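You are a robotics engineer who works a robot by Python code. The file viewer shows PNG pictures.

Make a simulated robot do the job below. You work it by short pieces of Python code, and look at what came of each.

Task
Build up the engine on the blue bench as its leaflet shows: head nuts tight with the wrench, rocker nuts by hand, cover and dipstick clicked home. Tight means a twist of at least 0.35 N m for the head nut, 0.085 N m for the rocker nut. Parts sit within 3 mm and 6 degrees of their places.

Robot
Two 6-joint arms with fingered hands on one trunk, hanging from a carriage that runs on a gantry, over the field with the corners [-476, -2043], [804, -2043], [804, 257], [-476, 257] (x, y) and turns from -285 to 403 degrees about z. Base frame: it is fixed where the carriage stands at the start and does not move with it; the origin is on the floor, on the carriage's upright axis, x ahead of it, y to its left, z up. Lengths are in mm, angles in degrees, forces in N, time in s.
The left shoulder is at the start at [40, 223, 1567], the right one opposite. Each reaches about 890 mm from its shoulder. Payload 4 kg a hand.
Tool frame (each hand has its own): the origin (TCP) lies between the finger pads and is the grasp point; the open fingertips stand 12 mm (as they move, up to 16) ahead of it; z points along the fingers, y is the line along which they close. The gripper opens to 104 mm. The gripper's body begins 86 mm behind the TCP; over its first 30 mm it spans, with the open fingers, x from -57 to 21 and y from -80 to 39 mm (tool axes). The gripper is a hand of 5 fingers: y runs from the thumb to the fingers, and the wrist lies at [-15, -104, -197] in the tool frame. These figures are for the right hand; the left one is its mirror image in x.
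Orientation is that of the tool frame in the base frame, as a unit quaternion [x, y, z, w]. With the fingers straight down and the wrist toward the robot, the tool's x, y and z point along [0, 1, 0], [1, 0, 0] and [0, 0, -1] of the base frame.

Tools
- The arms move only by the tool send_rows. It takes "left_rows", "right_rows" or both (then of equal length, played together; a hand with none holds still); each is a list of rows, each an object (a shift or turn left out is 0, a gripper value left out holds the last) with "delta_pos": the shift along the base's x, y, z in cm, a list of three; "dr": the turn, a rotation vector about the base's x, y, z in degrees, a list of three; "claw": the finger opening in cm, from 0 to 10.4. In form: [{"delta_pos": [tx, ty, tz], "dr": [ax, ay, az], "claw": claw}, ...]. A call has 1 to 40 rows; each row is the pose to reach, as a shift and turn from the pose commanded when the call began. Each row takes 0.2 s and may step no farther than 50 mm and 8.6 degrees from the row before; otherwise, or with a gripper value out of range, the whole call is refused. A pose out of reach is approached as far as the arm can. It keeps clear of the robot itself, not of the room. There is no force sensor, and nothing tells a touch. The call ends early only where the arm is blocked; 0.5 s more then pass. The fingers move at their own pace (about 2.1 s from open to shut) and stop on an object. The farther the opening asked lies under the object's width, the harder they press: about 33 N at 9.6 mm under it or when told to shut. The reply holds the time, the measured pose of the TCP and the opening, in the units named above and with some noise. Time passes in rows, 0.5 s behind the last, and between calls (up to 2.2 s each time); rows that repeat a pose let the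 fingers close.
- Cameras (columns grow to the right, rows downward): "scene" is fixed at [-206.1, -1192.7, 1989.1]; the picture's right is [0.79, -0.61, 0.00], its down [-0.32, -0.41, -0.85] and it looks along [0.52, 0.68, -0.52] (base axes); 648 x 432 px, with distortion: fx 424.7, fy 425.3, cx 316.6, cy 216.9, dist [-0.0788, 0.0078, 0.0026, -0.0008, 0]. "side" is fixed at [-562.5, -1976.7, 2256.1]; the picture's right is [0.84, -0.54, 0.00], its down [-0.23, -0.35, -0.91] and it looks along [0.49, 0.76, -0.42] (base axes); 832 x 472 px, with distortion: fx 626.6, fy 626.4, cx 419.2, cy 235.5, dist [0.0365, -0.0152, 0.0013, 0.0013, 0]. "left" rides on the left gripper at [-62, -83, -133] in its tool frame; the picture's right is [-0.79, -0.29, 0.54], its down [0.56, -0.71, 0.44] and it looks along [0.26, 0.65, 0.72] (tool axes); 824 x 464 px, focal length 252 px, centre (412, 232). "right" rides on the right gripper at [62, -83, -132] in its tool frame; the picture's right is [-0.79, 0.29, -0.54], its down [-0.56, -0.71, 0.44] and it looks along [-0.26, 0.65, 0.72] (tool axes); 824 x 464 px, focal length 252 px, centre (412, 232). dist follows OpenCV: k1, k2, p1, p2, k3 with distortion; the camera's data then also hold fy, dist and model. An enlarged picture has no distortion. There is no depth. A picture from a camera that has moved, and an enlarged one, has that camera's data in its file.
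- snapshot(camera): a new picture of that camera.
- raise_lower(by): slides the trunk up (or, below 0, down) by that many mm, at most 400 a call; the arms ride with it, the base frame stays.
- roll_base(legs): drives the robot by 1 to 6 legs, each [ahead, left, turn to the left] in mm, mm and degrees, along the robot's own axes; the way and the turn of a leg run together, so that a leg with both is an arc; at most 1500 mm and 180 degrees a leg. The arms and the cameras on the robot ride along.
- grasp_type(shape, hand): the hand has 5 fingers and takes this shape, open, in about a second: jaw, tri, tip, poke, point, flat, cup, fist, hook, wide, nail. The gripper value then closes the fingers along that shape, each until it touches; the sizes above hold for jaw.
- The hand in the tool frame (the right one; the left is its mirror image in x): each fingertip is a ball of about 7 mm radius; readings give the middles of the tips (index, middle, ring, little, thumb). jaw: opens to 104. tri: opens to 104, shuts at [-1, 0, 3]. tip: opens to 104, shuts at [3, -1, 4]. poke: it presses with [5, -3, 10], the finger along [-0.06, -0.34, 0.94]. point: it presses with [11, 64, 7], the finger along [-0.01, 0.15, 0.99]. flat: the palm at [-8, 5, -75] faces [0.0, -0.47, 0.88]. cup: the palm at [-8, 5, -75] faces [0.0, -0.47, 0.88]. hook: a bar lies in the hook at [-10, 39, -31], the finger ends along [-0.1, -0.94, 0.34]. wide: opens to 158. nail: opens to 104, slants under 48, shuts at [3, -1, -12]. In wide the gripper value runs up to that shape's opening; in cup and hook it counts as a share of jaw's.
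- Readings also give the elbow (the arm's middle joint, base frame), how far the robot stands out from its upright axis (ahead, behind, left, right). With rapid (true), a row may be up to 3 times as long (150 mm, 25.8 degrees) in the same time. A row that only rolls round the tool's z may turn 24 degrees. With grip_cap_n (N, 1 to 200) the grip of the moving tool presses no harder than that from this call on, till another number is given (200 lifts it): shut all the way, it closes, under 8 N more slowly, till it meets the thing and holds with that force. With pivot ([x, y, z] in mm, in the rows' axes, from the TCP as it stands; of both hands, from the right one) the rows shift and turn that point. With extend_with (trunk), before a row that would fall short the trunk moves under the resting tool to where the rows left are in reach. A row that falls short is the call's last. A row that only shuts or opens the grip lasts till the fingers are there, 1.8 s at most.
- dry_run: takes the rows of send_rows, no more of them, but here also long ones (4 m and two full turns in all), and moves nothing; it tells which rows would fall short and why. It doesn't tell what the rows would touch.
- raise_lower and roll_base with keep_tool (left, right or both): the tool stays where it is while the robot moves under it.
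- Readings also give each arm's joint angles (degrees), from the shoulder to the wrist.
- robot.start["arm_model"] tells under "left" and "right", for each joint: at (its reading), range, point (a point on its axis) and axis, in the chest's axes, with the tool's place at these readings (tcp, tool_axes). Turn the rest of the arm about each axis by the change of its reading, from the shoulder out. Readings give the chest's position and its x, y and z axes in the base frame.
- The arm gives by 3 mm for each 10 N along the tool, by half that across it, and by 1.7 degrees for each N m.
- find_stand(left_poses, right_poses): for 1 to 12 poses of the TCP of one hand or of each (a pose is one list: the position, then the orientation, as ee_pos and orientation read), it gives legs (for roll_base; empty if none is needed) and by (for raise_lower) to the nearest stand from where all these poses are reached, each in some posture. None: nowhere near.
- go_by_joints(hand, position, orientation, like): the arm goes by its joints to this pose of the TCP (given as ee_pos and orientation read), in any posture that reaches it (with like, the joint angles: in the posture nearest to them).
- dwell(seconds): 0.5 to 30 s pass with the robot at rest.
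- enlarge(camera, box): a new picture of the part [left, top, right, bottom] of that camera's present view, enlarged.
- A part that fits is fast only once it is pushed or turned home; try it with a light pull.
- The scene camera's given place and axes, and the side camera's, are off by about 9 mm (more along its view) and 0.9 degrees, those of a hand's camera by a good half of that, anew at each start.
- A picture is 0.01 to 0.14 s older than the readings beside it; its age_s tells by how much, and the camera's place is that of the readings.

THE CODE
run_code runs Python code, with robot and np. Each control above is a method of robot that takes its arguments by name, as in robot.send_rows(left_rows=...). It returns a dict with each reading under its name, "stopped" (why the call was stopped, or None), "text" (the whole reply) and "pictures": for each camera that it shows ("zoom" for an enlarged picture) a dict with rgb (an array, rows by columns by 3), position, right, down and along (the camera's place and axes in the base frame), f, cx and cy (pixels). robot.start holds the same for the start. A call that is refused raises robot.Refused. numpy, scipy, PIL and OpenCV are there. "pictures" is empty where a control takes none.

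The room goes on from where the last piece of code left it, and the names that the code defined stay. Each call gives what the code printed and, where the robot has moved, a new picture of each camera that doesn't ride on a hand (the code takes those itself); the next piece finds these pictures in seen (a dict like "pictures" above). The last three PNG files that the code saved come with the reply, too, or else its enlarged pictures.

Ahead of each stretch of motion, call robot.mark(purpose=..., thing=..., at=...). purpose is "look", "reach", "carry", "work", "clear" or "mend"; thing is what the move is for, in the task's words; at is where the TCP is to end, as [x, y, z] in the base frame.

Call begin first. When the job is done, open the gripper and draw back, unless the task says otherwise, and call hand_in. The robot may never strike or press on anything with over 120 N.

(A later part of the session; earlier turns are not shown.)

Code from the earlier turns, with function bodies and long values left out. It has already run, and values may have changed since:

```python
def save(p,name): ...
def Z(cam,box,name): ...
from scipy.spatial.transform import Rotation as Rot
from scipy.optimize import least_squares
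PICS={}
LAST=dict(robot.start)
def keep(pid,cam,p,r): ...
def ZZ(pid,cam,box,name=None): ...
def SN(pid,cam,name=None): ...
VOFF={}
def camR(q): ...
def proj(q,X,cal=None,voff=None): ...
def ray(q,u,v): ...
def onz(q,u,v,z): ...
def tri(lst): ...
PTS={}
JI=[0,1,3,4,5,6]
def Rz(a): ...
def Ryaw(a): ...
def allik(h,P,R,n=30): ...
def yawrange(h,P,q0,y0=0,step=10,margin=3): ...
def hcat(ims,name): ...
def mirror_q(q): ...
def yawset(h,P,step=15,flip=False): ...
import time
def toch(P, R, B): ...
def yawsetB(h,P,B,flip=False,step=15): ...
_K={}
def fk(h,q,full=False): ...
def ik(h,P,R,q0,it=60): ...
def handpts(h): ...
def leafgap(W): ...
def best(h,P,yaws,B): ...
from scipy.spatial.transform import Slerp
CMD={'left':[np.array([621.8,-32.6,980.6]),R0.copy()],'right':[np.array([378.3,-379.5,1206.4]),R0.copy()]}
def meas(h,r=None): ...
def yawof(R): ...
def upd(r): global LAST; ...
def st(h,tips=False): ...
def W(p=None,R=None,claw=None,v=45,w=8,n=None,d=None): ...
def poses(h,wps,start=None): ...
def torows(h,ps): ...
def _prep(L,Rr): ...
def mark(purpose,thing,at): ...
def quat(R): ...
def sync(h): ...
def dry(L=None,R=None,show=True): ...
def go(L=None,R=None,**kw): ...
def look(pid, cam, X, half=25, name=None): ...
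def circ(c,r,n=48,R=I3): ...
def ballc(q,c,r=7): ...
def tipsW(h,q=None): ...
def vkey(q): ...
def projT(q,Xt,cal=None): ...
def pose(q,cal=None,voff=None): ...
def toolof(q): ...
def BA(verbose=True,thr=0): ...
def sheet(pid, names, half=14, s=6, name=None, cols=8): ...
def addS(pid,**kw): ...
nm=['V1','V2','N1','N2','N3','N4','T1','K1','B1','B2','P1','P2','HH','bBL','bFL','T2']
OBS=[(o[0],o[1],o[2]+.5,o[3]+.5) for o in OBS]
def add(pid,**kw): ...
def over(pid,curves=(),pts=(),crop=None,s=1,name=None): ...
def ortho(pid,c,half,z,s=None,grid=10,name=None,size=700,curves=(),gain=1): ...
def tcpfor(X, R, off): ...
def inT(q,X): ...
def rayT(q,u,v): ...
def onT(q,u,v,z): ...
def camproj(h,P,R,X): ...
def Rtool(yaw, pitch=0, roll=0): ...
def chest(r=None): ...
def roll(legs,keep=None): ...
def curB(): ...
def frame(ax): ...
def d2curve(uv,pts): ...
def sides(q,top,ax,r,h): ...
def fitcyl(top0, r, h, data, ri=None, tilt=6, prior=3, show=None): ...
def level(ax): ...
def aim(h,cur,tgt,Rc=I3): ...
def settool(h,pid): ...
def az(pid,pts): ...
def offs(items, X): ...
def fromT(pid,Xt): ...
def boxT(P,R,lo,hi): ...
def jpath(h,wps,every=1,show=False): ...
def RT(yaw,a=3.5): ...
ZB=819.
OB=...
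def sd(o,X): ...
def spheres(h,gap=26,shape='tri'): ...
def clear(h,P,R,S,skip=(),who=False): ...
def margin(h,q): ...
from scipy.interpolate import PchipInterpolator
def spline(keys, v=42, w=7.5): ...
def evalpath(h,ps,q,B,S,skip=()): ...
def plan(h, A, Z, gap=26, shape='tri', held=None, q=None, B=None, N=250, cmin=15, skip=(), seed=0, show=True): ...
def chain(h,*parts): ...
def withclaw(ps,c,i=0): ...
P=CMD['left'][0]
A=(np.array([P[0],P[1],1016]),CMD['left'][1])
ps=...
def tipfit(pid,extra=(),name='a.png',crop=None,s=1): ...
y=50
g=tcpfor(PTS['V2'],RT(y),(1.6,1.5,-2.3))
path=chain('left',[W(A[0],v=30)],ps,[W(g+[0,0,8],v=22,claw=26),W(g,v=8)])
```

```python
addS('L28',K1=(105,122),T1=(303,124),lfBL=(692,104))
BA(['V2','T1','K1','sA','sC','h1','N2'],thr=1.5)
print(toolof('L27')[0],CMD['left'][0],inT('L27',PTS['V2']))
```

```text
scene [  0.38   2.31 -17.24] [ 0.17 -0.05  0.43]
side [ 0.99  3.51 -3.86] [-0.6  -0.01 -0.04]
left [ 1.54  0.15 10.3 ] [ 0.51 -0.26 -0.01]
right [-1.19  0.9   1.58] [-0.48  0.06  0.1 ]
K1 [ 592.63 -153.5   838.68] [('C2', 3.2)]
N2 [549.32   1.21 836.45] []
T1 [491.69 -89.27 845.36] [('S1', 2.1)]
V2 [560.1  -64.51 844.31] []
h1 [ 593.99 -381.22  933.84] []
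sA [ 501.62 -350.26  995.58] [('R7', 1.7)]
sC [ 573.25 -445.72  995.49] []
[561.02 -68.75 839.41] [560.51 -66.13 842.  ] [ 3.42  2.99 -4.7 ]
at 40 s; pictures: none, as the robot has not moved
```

```python
settool('left','L27')
g=tcpfor(PTS['V2'],CMD['left'][1],(1.6,1.5,-2.3))
go([W(g,n=1),W(claw=0,n=1)],cap=15); st('left',True)
ZZ('L29','left',[365,255,503,333],'a.png')
yC=0
Z=(tcpfor(PTS['sC']+[0,0,8],RT(yC),(2.1,0.1,16.5)),RT(yC))
A=(CMD['left'][0]+[0,0,35],CMD['left'][1])
ps=plan('left',A,Z,gap=7,held=[[2,0,11,9]],cmin=15)
print([clear('left',Z[0]-[0,0,dz],Z[1],spheres('left',26),skip=('sC','engine'),who=True) for dz in(0,40,72)])
```

```text
left t 41.0 pos [559.6 -67.1 843.3] yaw 50.2 err [-0.86 -0.52  1.38] [ 0.26 -0.05  0.23] gap 6.2 q [-28, 34, 0, 71, -14, -48, 112]
left t 41.0 pos [559.6 -67.1 843.3] yaw 50.2 err [-0.86 -0.52  1.38] [ 0.26 -0.05  0.23] gap 6.2 q [-28, 34, 0, 71, -14, -48, 112]
   tips [[-5.8, 7.2, 3.9], [9.9, 8.1, 4.0], [25.8, -7.5, -56.7], [41.8, -9.1, -64.7], [0.5, -11.8, 2.9]]
plan rows 10 margin 15.4 clear 4.0 (want 4.0) step 9 q [-10.   2.   0. 113. -22. -70.  39.] via [[2.0, 7.0, -4.0, 8.0], [12.0, 6.0, 8.0, 0.0]]
[(np.float64(42.8), 'sD'), (np.float64(23.6), 'sD'), (np.float64(2.3), 'sD')]
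at 41 s; pictures: scene, side, a.png
```

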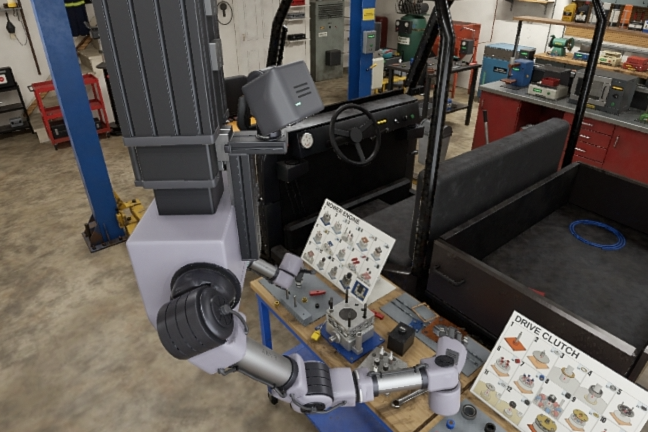

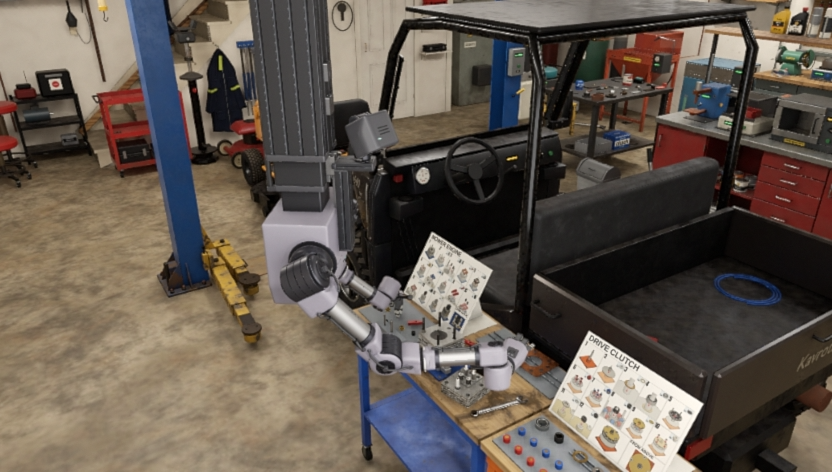

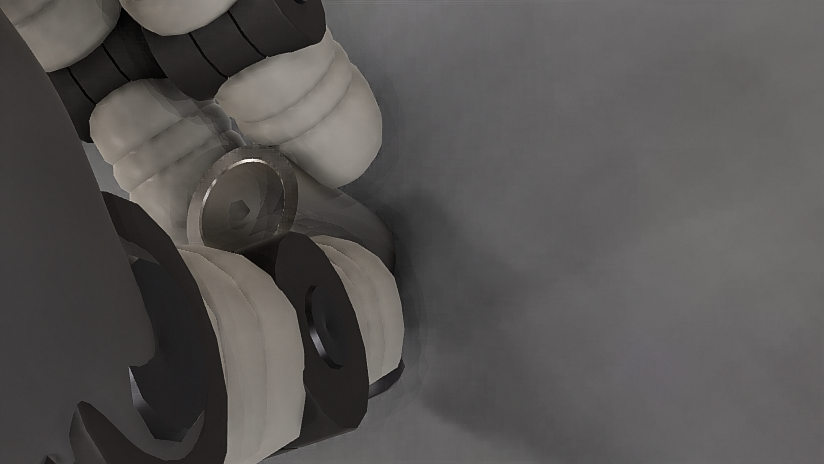

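```python
yC=-25
Z=(tcpfor(PTS['sC']+[0,0,7],RT(yC),(2.1,0.1,16.5)),RT(yC))
print([clear('left',Z[0]-[0,0,dz],Z[1],spheres('left',26),skip=('sC','engine'),who=True) for dz in(0,40,72)])
ps=plan('left',A,(Z[0]+[0,0,18],Z[1]),gap=7,held=[[2,0,11,9]],cmin=20)
mark('carry','second dowel sleeve',Z[0]-[0,0,70])
go(chain('left',[W(A[0],v=18)],ps,[W(Z[0],v=9)]))
a=look('R14','right',PTS['sC']+[0,0,10],22,'a.png'); b=ZZ('L30','left',[365,255,503,333],'b.png'); look('C10','scene',PTS['sC']+[0,0,10],20,'c.png');
```

```text
[(np.float64(43.6), 'sD'), (np.float64(29.1), 'sD'), (np.float64(13.3), 'sD')]
plan rows 12 margin 19.5 clear 21.0 (want 20.0) step 11 q [-14.  15.   0. 121.   1. -67.  21.] via [[15.0, 7.0, -4.0, 40.0], [51.0, 0.0, 15.0, 0.0]]
left t 44.7 pos [ 571.2 -445.8 1020.6] yaw -24.9 err [-0.16  1.36  1.65] [ 0.17 -0.11  0.16] gap 5.3 q [-15, 14, 0, 118, 0, -64, 20]
at 45 s; pictures: scene, side, a.png, b.png, c.png
```

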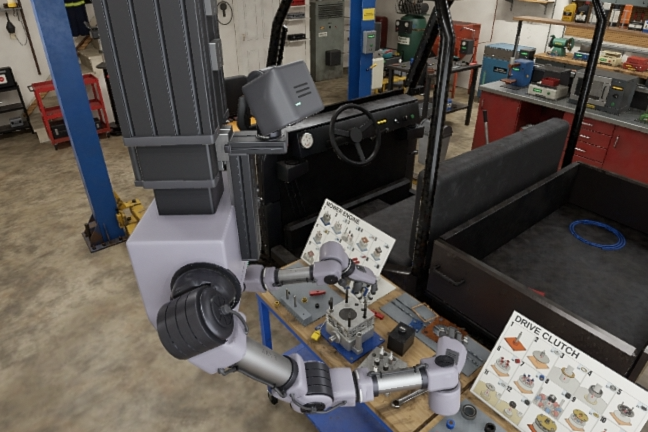

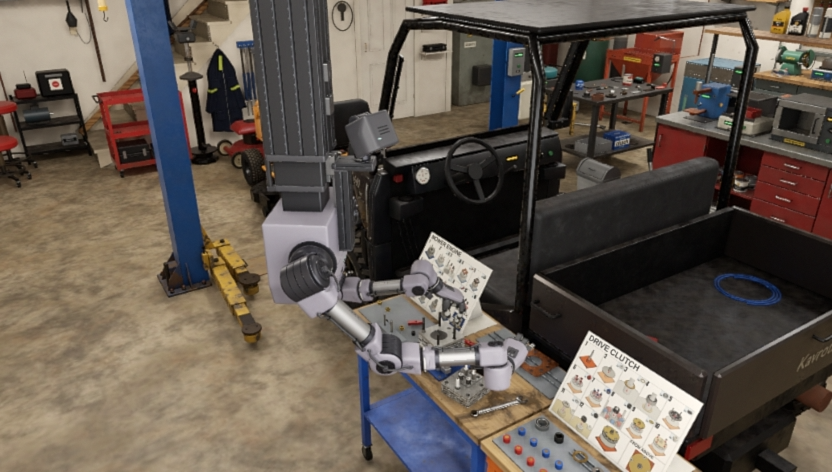

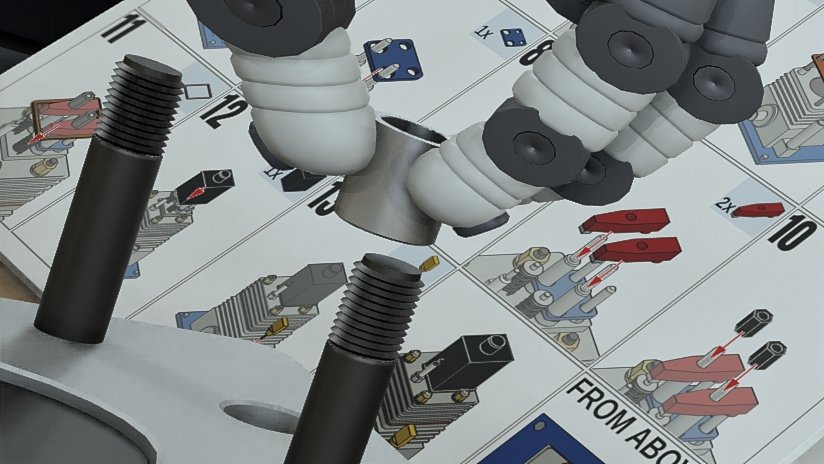

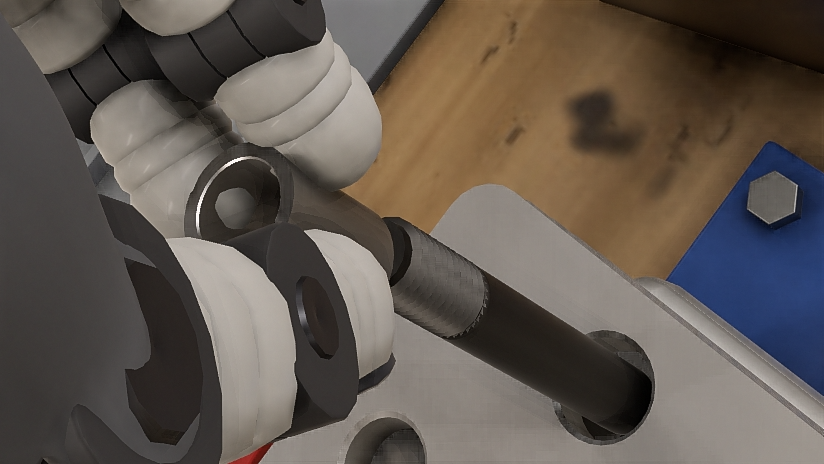

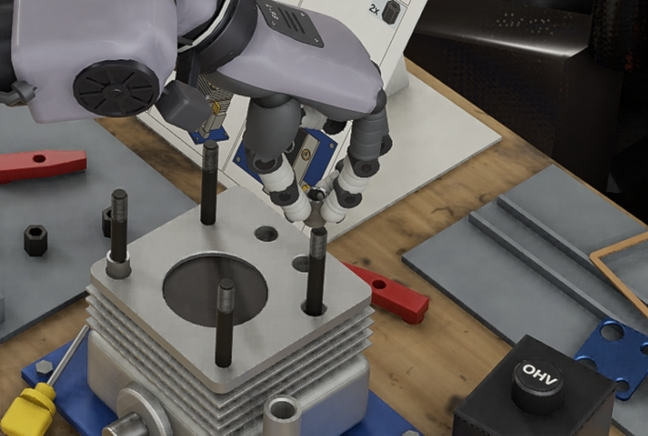

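```python
def reg(pid,sig=0.9,cyl=None,**kw):
    # fit this view's own offset to known points (and to the sides of known upright cylinders)
    if kw: add(pid,**kw)
    q=PICS[pid]; pose(q); vk=q['vk']; l=[o for o in OBS if vkey(PICS[o[0]])==vk and o[1] in PTS and (o[0]==pid)]
    def res(x):
        VOFF[vk]=x; out=[x[:3]/sig,x[3:]/np.radians(.08)]+[(proj(o[0],PTS[o[1]])-o[2:])/1.2 for o in l]
        for (X,r,pts) in (cyl or []):
            s=[d2curve(proj(pid,c),np.array(pts)+.5) for c in sides(pid,np.array(X),np.array([0,0,1.]),r,80)]; out.append(np.where(np.abs(s[0])<np.abs(s[1]),s[0],s[1])/1.5)
        return np.concatenate(out)
    s=least_squares(res,np.zeros(6),x_scale=[1,1,1,.002,.002,.002],loss='soft_l1'); VOFF[vk]=s.x; print(pid,'off',s.x[:3],np.degrees(s.x[3:]),'res',s.fun[6:].round(1))
ZD=933.9
PTS['cbC']=np.r_[PTS['sC'][:2],ZD]; PTS['cbA']=np.r_[PTS['sA'][:2],ZD]
print(PICS['R14']['position'],PICS['R7']['position'])
reg('R14',sC=(393,264),sB=(152,66))
reg('L30',cbC=(603,387),bBR=(773,198),cyl=[(PTS['sC'],4.55,[(490,274),(600,345),(455,342),(560,404)])])
top,ax=fitcyl(toolof('L30')[0]+[0,0,2],6.95,19.7,{'L30':{'top':[(245,143),(295,190),(185,215),(205,166),(280,155)],'in':[(245,156),(280,190),(197,215)],'bot':[(393,250),(380,218)]},
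  'R14':{'bot':[(336,212),(370,234),(410,244),(432,243)],'side':[(343,185),(438,228)],'top':[(378,114),(410,119),(446,138)]}},ri=5.2,show='a.png')
print(inT('L30',top),inT('L30',top-19.7*ax),PTS['sC'],toolof('L30')[0],CMD['left'][0])
```

```text
[ 400.7 -797.6 1113.9] [ 402.1 -798.1 1111.6]
R14 off [ 0.33 -0.45 -2.36] [-0.02  0.02 -0.06] res [-0.6  1.4  0.7 -0.8]
L30 off [-1.45  0.75 -0.57] [-0.02 -0.02  0.02] res [ 1.4  0.2 -0.8 -0.9 -1.5 -0.6 -0.1  2.3]
top [ 572.41 -442.85 1021.11] bottom [ 571.91 -442.42 1001.42] tilt [ 1.47 -1.27] rms 1.05
[ 2.31  0.72 -1.69] [ 2.44 -1.13 17.92] [ 573.25 -445.72  995.49] [ 570.88 -444.68 1019.38] [ 571.36 -447.16 1018.95]
at 45 s; pictures: a.png
```

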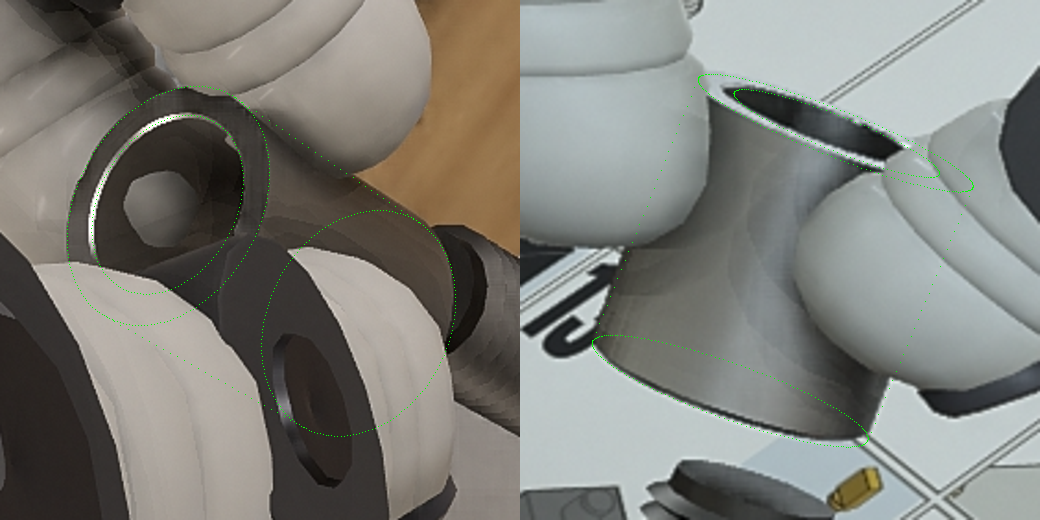

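```python
settool('left','L30'); bT=inT('L30',top-19.7*ax)
P,R=aim('left',top-19.7*ax,PTS['sC']+[0,0,2.5],level(ax))
go([W(P,R,n=1)])
a=look('R15','right',PTS['sC']+[0,0,10],22); b=ZZ('L31','left',[365,255,503,333]); hcat([a['rgb'],b['rgb']],'a.png');
```

```text
left t 45.3 pos [ 570.4 -447.8 1016. ] yaw -24.9 err [-1.37 -0.21  0.04] [-0.22 -0.1   0.03] gap 5.0 q [-16, 14, 0, 117, 0, -60, 21]
at 45 s; pictures: scene, side, a.png
```

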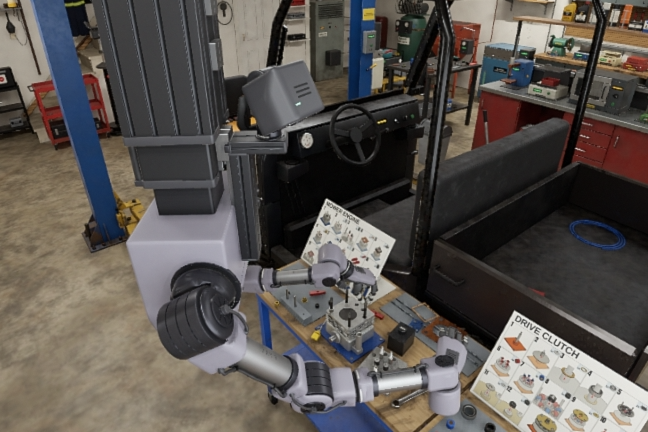

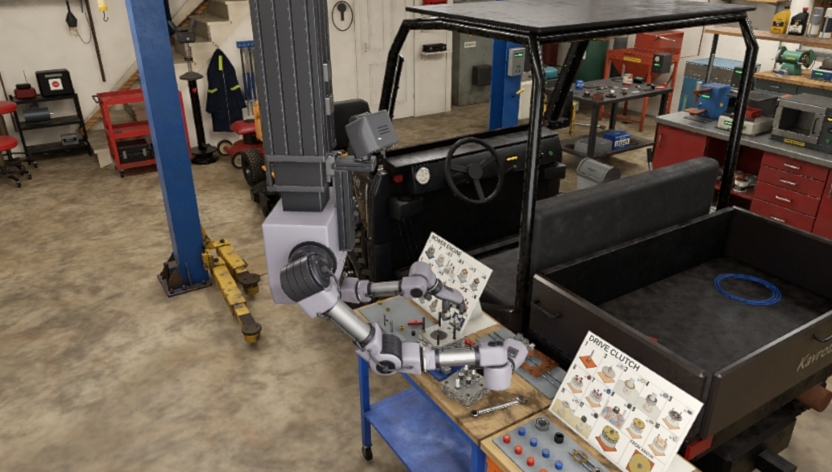

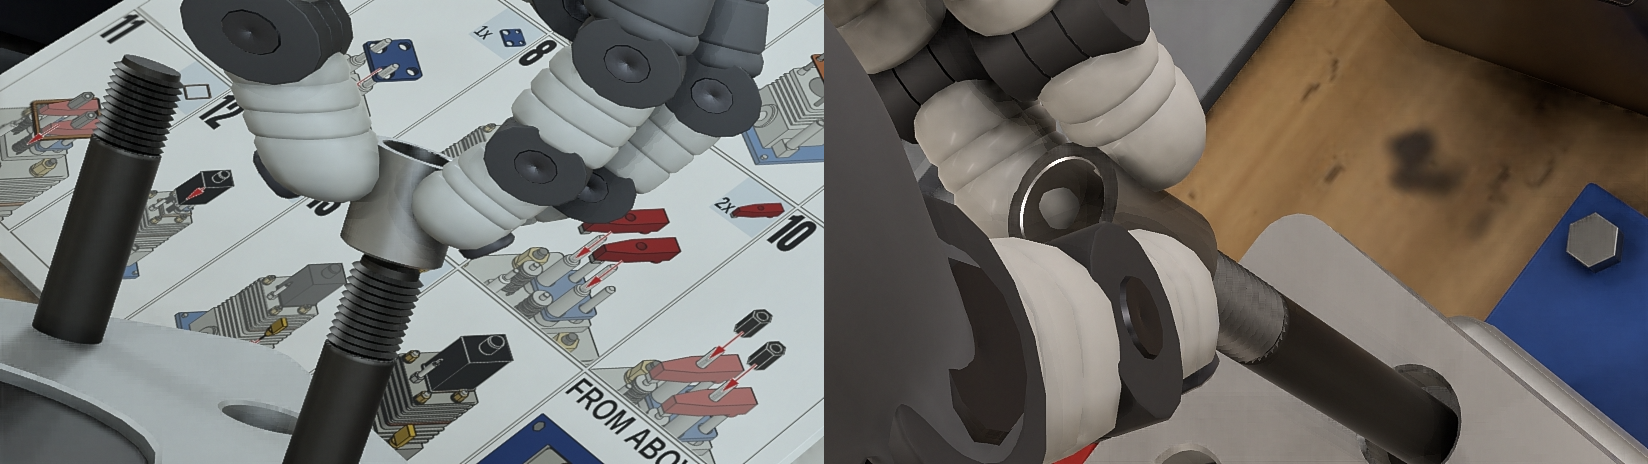

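```python
o=offs([('L31',fromT('L31',bT),[(466,296),(570,370),(432,365),(535,430)]),('R15',[(341,237),(443,267)],[(324,355),(393,366),(284,460),(360,460)])],PTS['sC'])
assert np.linalg.norm(o)<1.5
go([W(d=-o,n=1),W(d=(0,0,-6),n=2),W(d=(0,0,-14),n=2)])
a=look('R16','right',PTS['sC']+[0,0,0],22); b=ZZ('L32','left',[365,255,503,333]); hcat([a['rgb'],b['rgb']],'a.png');
```

```text
L31 az 9 lat 0.48 target edges [-4.76 -4.39  4.39  4.76]
R15 az 64 lat 0.48 target edges [ 4.5  -4.64  4.89 -4.75]
offset [-0.33  0.43]
left t 46.7 pos [ 571.9 -450.8  997.5] yaw -24.9 err [-0.2  -2.78  1.54] [-0.22 -0.1   0.03] gap 4.9 q [-16, 12, 0, 114, -1, -57, 20]
at 47 s; pictures: scene, side, a.png
```

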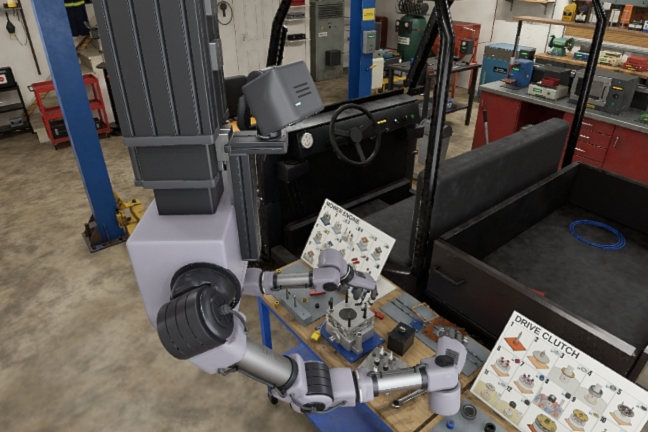

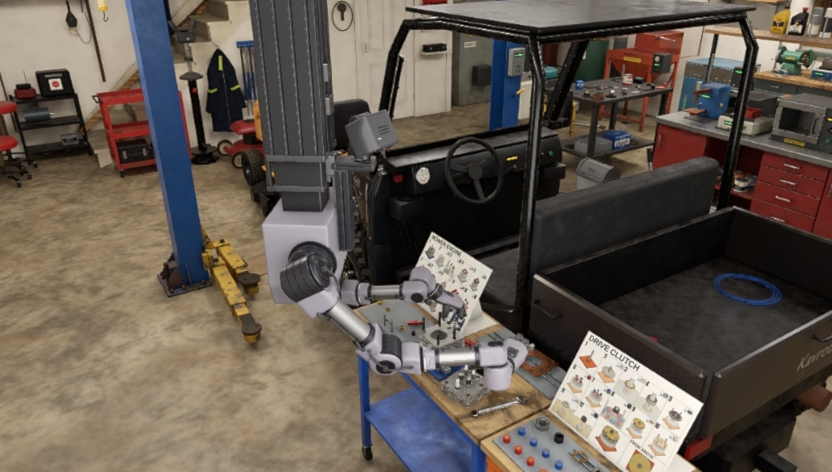

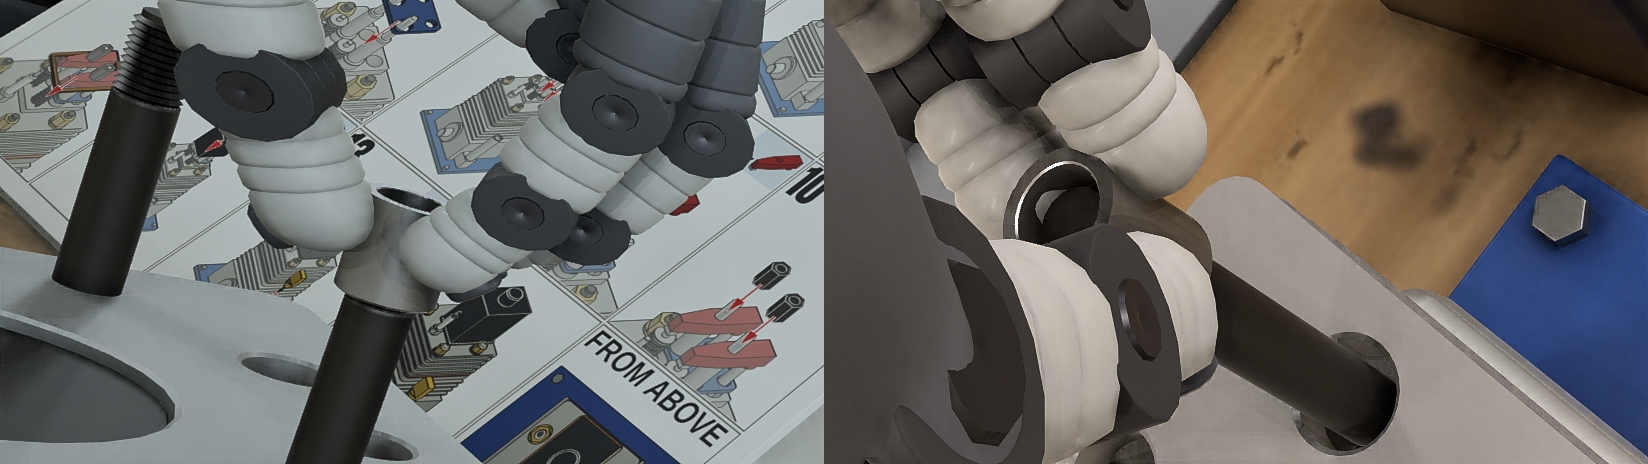

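```python
go([W(d=(0,0,-40),v=14),W(d=(0,0,-6.5),v=3.3)])
a=look('R17','right',PTS['sC']-[0,0,50],22)
mark('clear','second dowel sleeve',CMD['left'][0]+[0,0,70])
go([W(claw=23,n=1),W(d=(0,0,14),v=7)])
b=look('R18','right',PTS['sC']-[0,0,50],22); hcat([a['rgb'],b['rgb']],'a.png'); ZZ('L33','left',[365,255,503,333],'b.png');
```

```text
left t 48.2 pos [ 569.5 -449.5  950.2] yaw -24.9 err [-2.6  -1.48  0.74] [-0.25 -0.26  0.04] gap 5.5 q [-16, 10, 0, 106, -2, -49, 20]
left t 50.1 pos [ 569.8 -449.7  967.5] yaw -24.9 err [-2.3  -1.68  4.04] [-0.22 -0.1   0.03] gap 22.6 q [-16, 11, 0, 108, -2, -51, 20]
at 50 s; pictures: scene, side, a.png, b.png
```

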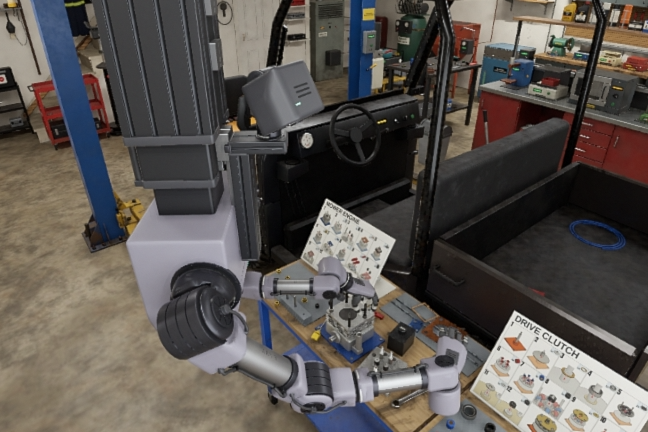

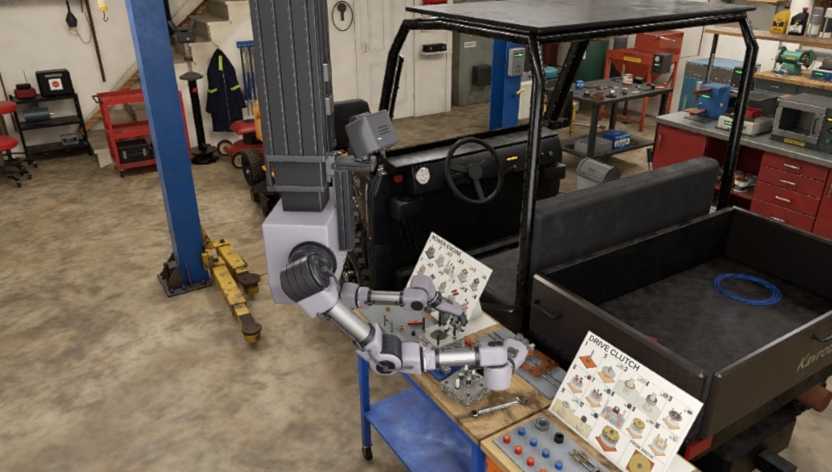

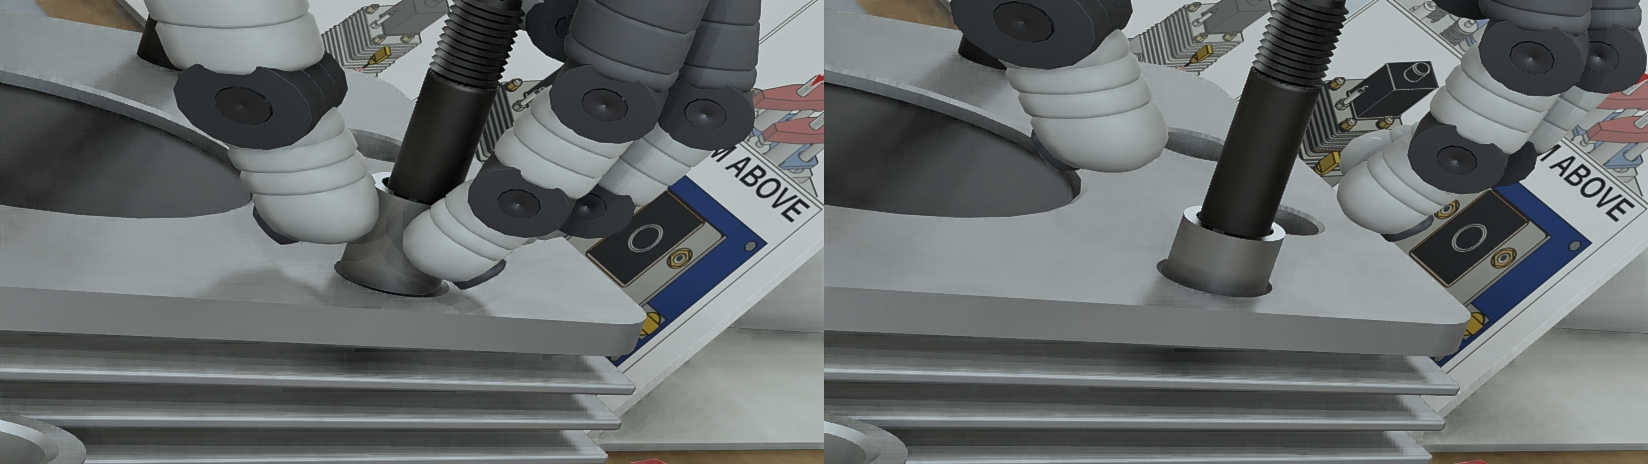

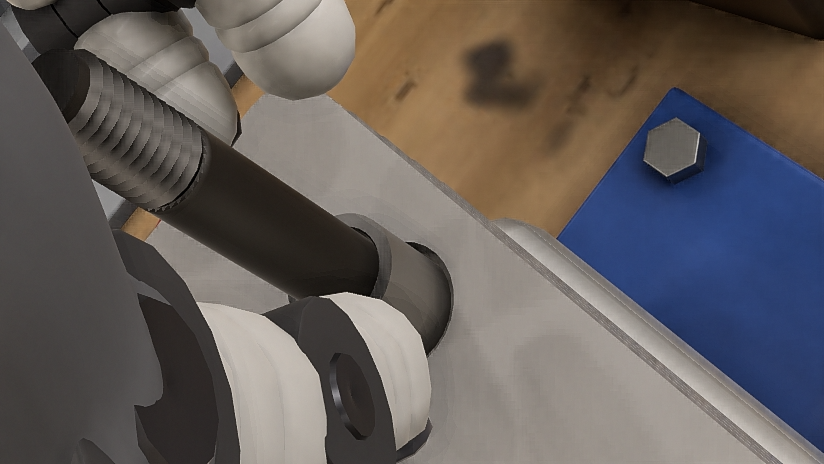

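```python
S=spheres('left',26)
for y in(-125,-110,-100,-90,-80,-70,-60):
    g=tcpfor(PTS['T2'],RT(y),(1.6,1.5,-2.3)); q,e=ik('left',*toch(g,RT(y),curB()),[0,20,0,60,60,-50,-40])
    print(y,[clear('left',g+[0,0,dz],RT(y),S,skip=('bench',),who=True) for dz in(0,50,100)],q.round(0),round(e,1),round(margin('left',q)))
for y in(-60,-45,-30,-15,0,60,90,120,144):
    g=tcpfor(PTS['T1'],RT(y),(1.6,1.5,-2.3)); q,e=ik('left',*toch(g,RT(y),curB()),[-20,40,0,70,0,-50,y+40])
    print('T1',y,[clear('left',g+[0,0,dz],RT(y),S,skip=('bench',),who=True) for dz in(0,30,60)],q.round(0),round(e,1),round(margin('left',q)))
PTS['h2']=PTS['h1']*[1,0,1]+[0,PTS['sA'][1]+PTS['sD'][1]-PTS['h1'][1],0]; print(PTS['h2'],onz('R2',490.5,161.5,ZD))
for hn in('h1','h2'):
  for y in(-110,-90,-70,-50,-30,-10,10,30):
    g=tcpfor(PTS[hn]-[0,0,3],RT(y),(2,0,17)); print(hn,y,clear('left',g,RT(y),S,skip=('engine',),who=True))
```

```text
-125 [(np.float64(-4.0), 'engine'), (np.float64(-4.0), 'engine'), (np.float64(6.1), 'engine')] [  30.   28.    0.   28.   62.  -91. -129.] 69.9 13
-110 [(np.float64(3.4), 'engine'), (np.float64(3.4), 'engine'), (np.float64(11.3), 'engine')] [  26.   30.    0.   32.   71.  -81. -116.] 43.4 17
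-100 [(np.float64(9.4), 'engine'), (np.float64(9.4), 'engine'), (np.float64(15.7), 'engine')] [  22.   31.    0.   35.   76.  -74. -109.] 22.3 20
-90 [(np.float64(14.0), 'engine'), (np.float64(16.0), 'engine'), (np.float64(20.7), 'engine')] [  29.   32.    0.   21.   78.  -66. -111.] 0.2 6
-80 [(np.float64(14.2), 'leaflet'), (np.float64(22.7), 'engine'), (np.float64(25.5), 'engine')] [ 14.  33.   0.  45.  81. -58. -90.] 0.0 26
-70 [(np.float64(9.0), 'leaflet'), (np.float64(24.3), 'engine'), (np.float64(24.3), 'engine')] [  7.  33.   0.  55.  79. -49. -77.] 0.0 26
-60 [(np.float64(7.3), 'leaflet'), (np.float64(19.0), 'engine'), (np.float64(20.7), 'engine')] [  2.  32.   0.  62.  73. -41. -62.] 0.0 27
T1 -60 [(np.float64(-2.2), 'holder'), (np.float64(14.7), 'P1'), (np.float64(15.2), 'P1')] [ -35.   53.    0.   58.  144.  -40. -113.] 0.0 12
T1 -45 [(np.float64(3.2), 'holder'), (np.float64(17.3), 'holder'), (np.float64(20.6), 'P1')] [ -41.   54.    0.   64.  156.  -27. -111.] 0.0 4
T1 -30 [(np.float64(7.9), 'holder'), (np.float64(17.7), 'holder'), (np.float64(26.0), 'P1')] [-44.  39.   0.  66.  -1.  17.  45.] 0.0 7
T1 -15 [(np.float64(2.6), 'holder'), (np.float64(14.9), 'holder'), (np.float64(21.5), 'P1')] [-46.  36.   0.  75.   7.   4.  46.] 53.9 -6
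T1 0 [(np.float64(-2.9), 'holder'), (np.float64(12.9), 'holder'), (np.float64(16.0), 'P1')] [-46.  45.   0.  66. -99. -10. 172.] 7.1 -4
T1 60 [(np.float64(-12.5), 'holder'), (np.float64(-3.2), 'P1'), (np.float64(6.5), 'P1')] [-34.  29.   0.  81. -16. -60. 120.] 0.0 28
T1 90 [(np.float64(-1.7), 'holder'), (np.float64(13.0), 'P1'), (np.float64(15.3), 'P1')] [-24.  28.   0.  78.  -3. -80. 133.] 0.0 29
T1 120 [(np.float64(-8.7), 'P1'), (np.float64(12.6), 'P1'), (np.float64(26.2), 'P1')] [-14.  31.   0.  69.  13. -93. 150.] 0.0 18
T1 144 [(np.float64(-6.0), 'P1'), (np.float64(13.3), 'P1'), (np.float64(22.3), 'P1')] [ -7.  34.   0.  60.  28. -98. 164.] 0.0 4
[ 593.99 -414.68  933.84] [ 594.51 -414.54  933.9 ]
h1 -110 (np.float64(14.3), 'sC')
h1 -90 (np.float64(4.4), 'sB')
h1 -70 (np.float64(-5.9), 'sB')
h1 -50 (np.float64(-5.4), 'sB')
h1 -30 (np.float64(5.1), 'sB')
h1 -10 (np.float64(2.9), 'sB')
h1 10 (np.float64(-6.4), 'sB')
h1 30 (np.float64(-6.5), 'sB')
h2 -110 (np.float64(-9.1), 'sC')
h2 -90 (np.float64(-5.2), 'sC')
h2 -70 (np.float64(-0.3), 'sB')
h2 -50 (np.float64(13.2), 'sB')
h2 -30 (np.float64(21.2), 'sC')
h2 -10 (np.float64(19.2), 'sC')
h2 10 (np.float64(11.3), 'sC')
h2 30 (np.float64(0.3), 'sC')
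at 50 s; pictures: none, as the robot has not moved
```

```python
reg('R18',cbC=(1215-824,278))
reg('L33',bBR=(673,148),cyl=[(PTS['sC'],4.55,[(250,163),(340,218),(180,228),(270,282)])])
P,R=toolof('L33'); print(P,CMD['left'][0])
S=spheres('left',23); X=P+S[:,:3]@R.T
ZZ('R19','right',[0,0,330,220]); look('C11','scene',P+[-20,0,60],80); look('S8','side',P+[-20,0,60],80)
for k,n in(('R19','a.png'),('C11','b.png'),('S8','c.png')): over(k,[circ(x,s[3],int(s[3]*14),frame(x-pose(PICS[k])[0])) for x,s in zip(X,S)],name=n,s=1.5)
```

```text
R18 off [ 0.16 -0.31 -0.5 ] [-0.03  0.01 -0.01] res [0.  0.2]
L33 off [-0.29  0.79 -0.21] [-0.    0.02  0.  ] res [ 0.3 -0.1 -0.3 -3.   0.2  0.9]
[ 571.34 -448.05  965.67] [ 572.1  -448.02  963.46]
at 50 s; pictures: a.png, b.png, c.png
```

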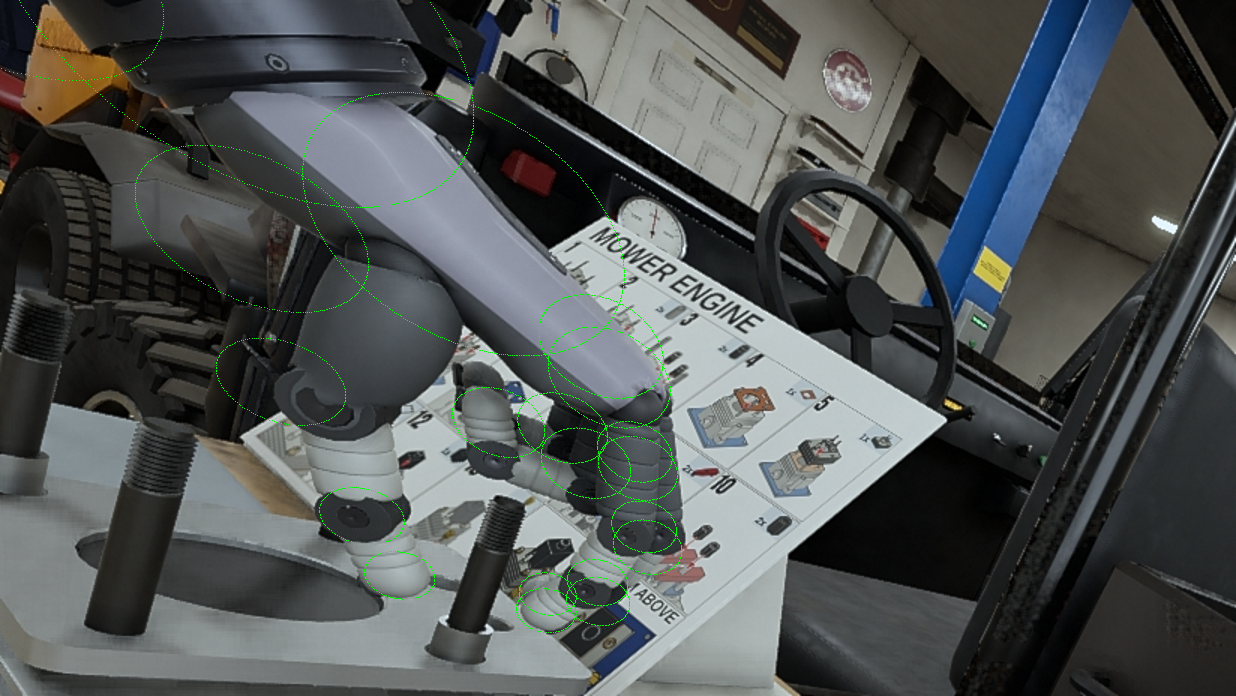

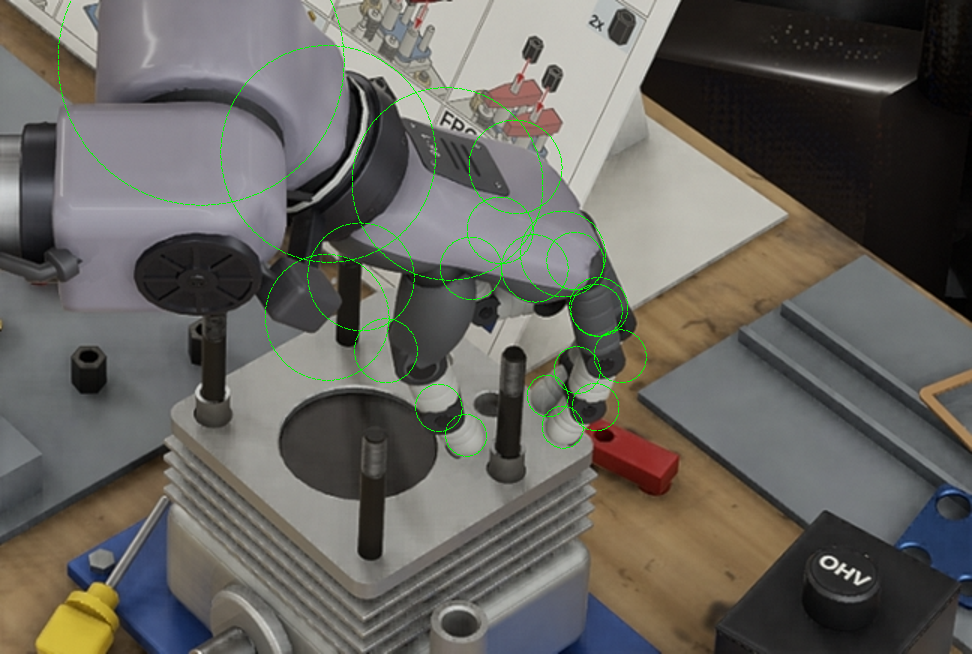

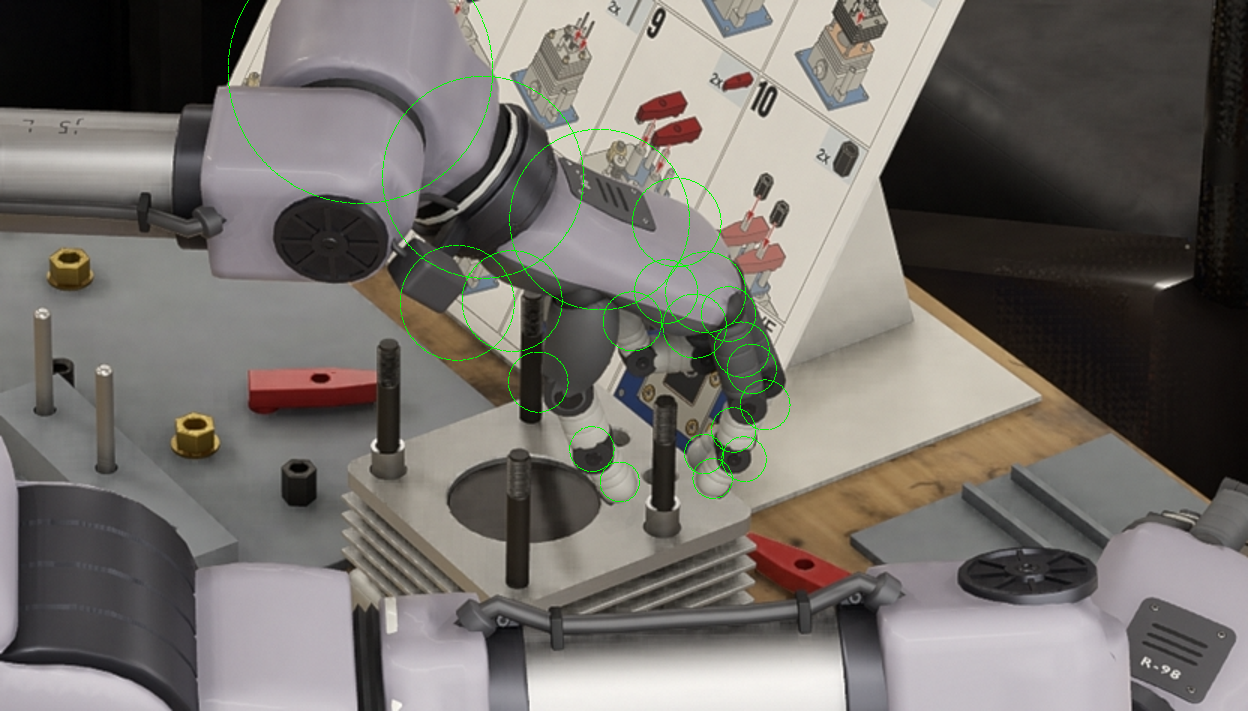

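```python
def onplaneT(pid,u,v,x,P,R):
    p,d=ray(pid,u,v); p=R.T@(p-P); d=R.T@d; return p+d*(x-p[0])/d[0]
for n,(u,v,x) in dict(thIP=(362,514,0),thMCP=(335,400,0),thBulb=(385,325,0),ixDIP=(595,590,-9),ixPIP=(640,535,-11),ixMCP=(635,405,-13),rgDIP=(490,460,27),rgPIP=(590,492,29),rgTip=(485,385,27),rgLow=(590,512,29),palm=(440,290,-10),palm2=(560,400,-10),heel=(230,150,0),wr=(290,60,15)).items():
    print(n,onplaneT('R19',u/1.5,v/1.5,x,P,R))
print(LAST['left_fingertips'])
```

```text
thIP [  0.   -28.93 -14.71]
thMCP [  0.   -37.69 -49.17]
thBulb [  0.   -30.14 -76.36]
ixDIP [-9.   30.06 -8.03]
ixPIP [-11.    38.68 -33.64]
ixMCP [-13.    29.1  -79.73]
rgDIP [ 27.    -3.57 -36.95]
rgPIP [ 29.    24.53 -34.56]
rgTip [ 27.    -8.18 -62.93]
rgLow [ 29.    25.79 -26.64]
palm [-10.   -19.63 -93.59]
palm2 [-10.    10.64 -72.7 ]
heel [   0.    -61.36 -108.36]
wr [  15.    -55.62 -136.62]
[[-7.0, 19.0, 4.4], [10.0, 18.5, 4.4], [26.4, -6.9, -56.7], [42.2, -10.3, -62.2], [0.1, -18.7, 3.0]]
at 50 s; pictures: none, as the robot has not moved
```

```python
def spheres(h,gap=26,shape='tri'):
    g=gap/2.-11.5
    def lim(pts):
        o=[]
        for a,b in zip(pts[:-1],pts[1:]):
            a=np.array(a,float);b=np.array(b,float); n=max(1,int(np.linalg.norm((a-b)[:3])/11)); o+=[a+(b-a)*i/n for i in range(n)]
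        return o+[np.array(pts[-1],float)]
    S=lim([[0,-18.7-g,3.5,8],[0,-29-g*.8,-15,9],[0,-38-g*.45,-49,11],[0,-30-g*.2,-76,19]])
    S+=[[-15,-10,-108,32],[-15,-55,-137,38],[-15,-104,-197,58],[62,-83,-133,22],[-45,20,-90,14],[-15,26,-86,14],[-45,-25,-108,18]]
    fing=lambda x:lim([[x,19+g,4,8],[x*1.1,30+g*.78,-8-max(0,g)*.15,8],[x*1.3,38.7+g*.4,-33.6,8.5],[x*1.4,29,-80,12]])
    curl=lambda x,dz:lim([[x,-8,-60+dz,8],[x,-3.6,-37+dz,8],[x*1.07,24.5+dz*.5,-34.6+dz,8.5],[x*1.1,27,-80+dz*.5,11]])
    if shape in('tri','tip'): S+=fing(8 if shape=='tri' else 5)+(fing(-9) if shape=='tri' else curl(-11,0))+curl(-27,0)+curl(-44,-8)
    else:
        for x in(10,-10,-29): S+=fing(x)
        S+=[s+[0,-2,-18,0] for s in fing(-46)[:-2]]
    S=np.array(S,float); S[:,0]*=(1 if h=='right' else -1); return S
S=spheres('left',23)
for y in(-90,-80,-70,-60):
    g=tcpfor(PTS['T2'],RT(y),(1.6,1.5,-2.3)); print(y,[clear('left',g+[0,0,dz],RT(y),S,skip=('bench',),who=True) for dz in(0,50,100)])
for hn in('h1','h2'):
    print(hn,[(y,clear('left',tcpfor(PTS[hn]-[0,0,3],RT(y),(2,0,17)),RT(y),S,skip=('engine',),who=True)[0]) for y in range(-130,71,10)])
CMD['left'][0]=P.copy()
y=-78; g=tcpfor(PTS['T2'],RT(y),(1.6,1.5,-2.3))
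A=(np.array([P[0],P[1],1018]),CMD['left'][1])
ps=plan('left',A,(g+[0,0,90],RT(y)),cmin=20)
path=chain('left',[W(A[0],v=27)],ps,[W(g+[0,0,30],v=30,claw=26)]); jpath('left',[]) if False else None
dry(path)
```

```text
-90 [(np.float64(13.5), 'leaflet'), (np.float64(18.1), 'engine'), (np.float64(22.0), 'engine')]
-80 [(np.float64(12.3), 'leaflet'), (np.float64(23.8), 'engine'), (np.float64(25.3), 'engine')]
-70 [(np.float64(11.2), 'leaflet'), (np.float64(23.4), 'engine'), (np.float64(24.4), 'engine')]
-60 [(np.float64(8.5), 'leaflet'), (np.float64(17.5), 'engine'), (np.float64(21.1), 'engine')]
h1 [(-130, np.float64(17.4)), (-120, np.float64(16.9)), (-110, np.float64(15.1)), (-100, np.float64(9.8)), (-90, np.float64(4.0)), (-80, np.float64(-2.2)), (-70, np.float64(-8.7)), (-60, np.float64(-14.5)), (-50, np.float64(-8.7)), (-40, np.float64(-2.1)), (-30, np.float64(4.3)), (-20, np.float64(7.8)), (-10, np.float64(3.7)), (0, np.float64(0.3)), (10, np.float64(-2.5)), (20, np.float64(-7.2)), (30, np.float64(-5.7)), (40, np.float64(-6.8)), (50, np.float64(-3.3)), (60, np.float64(-5.7)), (70, np.float64(-10.2))]
h2 [(-130, np.float64(-7.8)), (-120, np.float64(-3.4)), (-110, np.float64(-9.7)), (-100, np.float64(-10.5)), (-90, np.float64(-5.4)), (-80, np.float64(0.2)), (-70, np.float64(6.0)), (-60, np.float64(9.9)), (-50, np.float64(13.3)), (-40, np.float64(16.9)), (-30, np.float64(20.5)), (-20, np.float64(22.3)), (-10, np.float64(17.2)), (0, np.float64(13.4)), (10, np.float64(11.2)), (20, np.float64(5.7)), (30, np.float64(-0.3)), (40, np.float64(-6.4)), (50, np.float64(-12.5)), (60, np.float64(-10.7)), (70, np.float64(-4.4))]
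plan rows 8 margin 19.3 clear 17.3 (want 17.2) step 14 q [ -2.  43.   0.  77.  80. -56. -65.] via [[14.0, 3.0, 0.0, 18.0], [15.0, 0.0, 8.0, 0.0]]
dry(12): every row is in reach
at 50 s; pictures: scene, side
```

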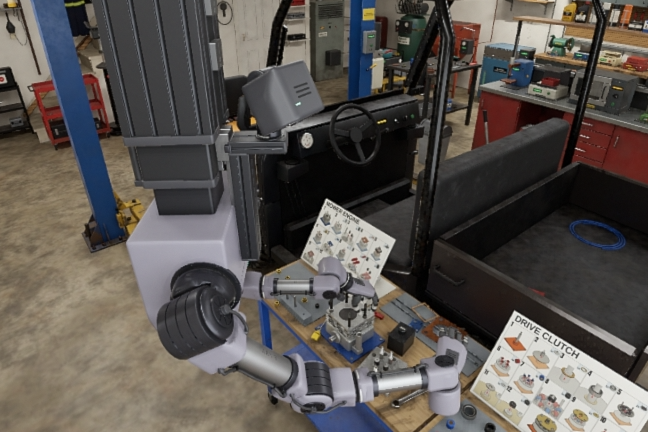

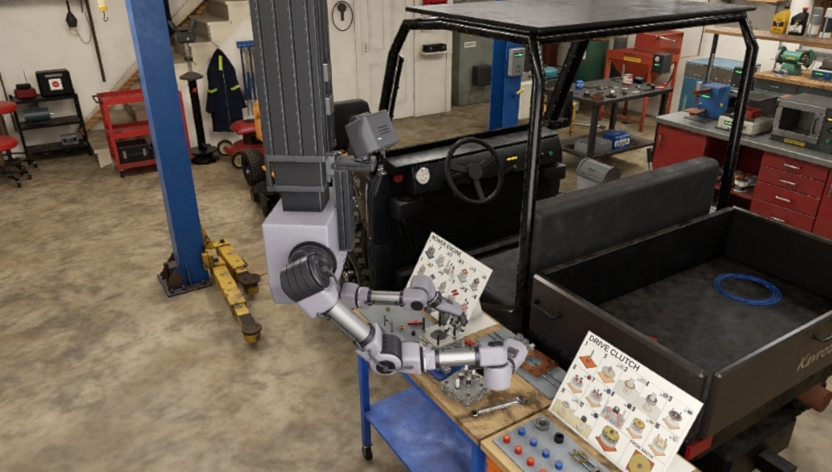

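```python
path=chain('left',[W(A[0],v=27)],ps,[W(g+[0,0,35],v=30,claw=26),W(g+[0,0,16],v=19)])
mark('reach','tappet',g)
go(path)
q=ZZ('L34','left',[365,255,503,333]); tipfit('L34',[circ(PTS['T2'],6.6,120)]); ZZ('L35','left',[330,120,700,400]); over('L35',pts=[PTS[n] for n in ('K2','bBL','bBR','h1','h2','sB')],name='b.png');
```

```text
left t 53.1 pos [ 652.6 -343.   854.5] yaw -77.8 err [-1.18 -0.67  1.94] [-0.18 -0.11  0.18] gap 25.0 q [8, 34, 0, 56, 80, -56, -82]
at 53 s; pictures: scene, side, a.png, b.png
```

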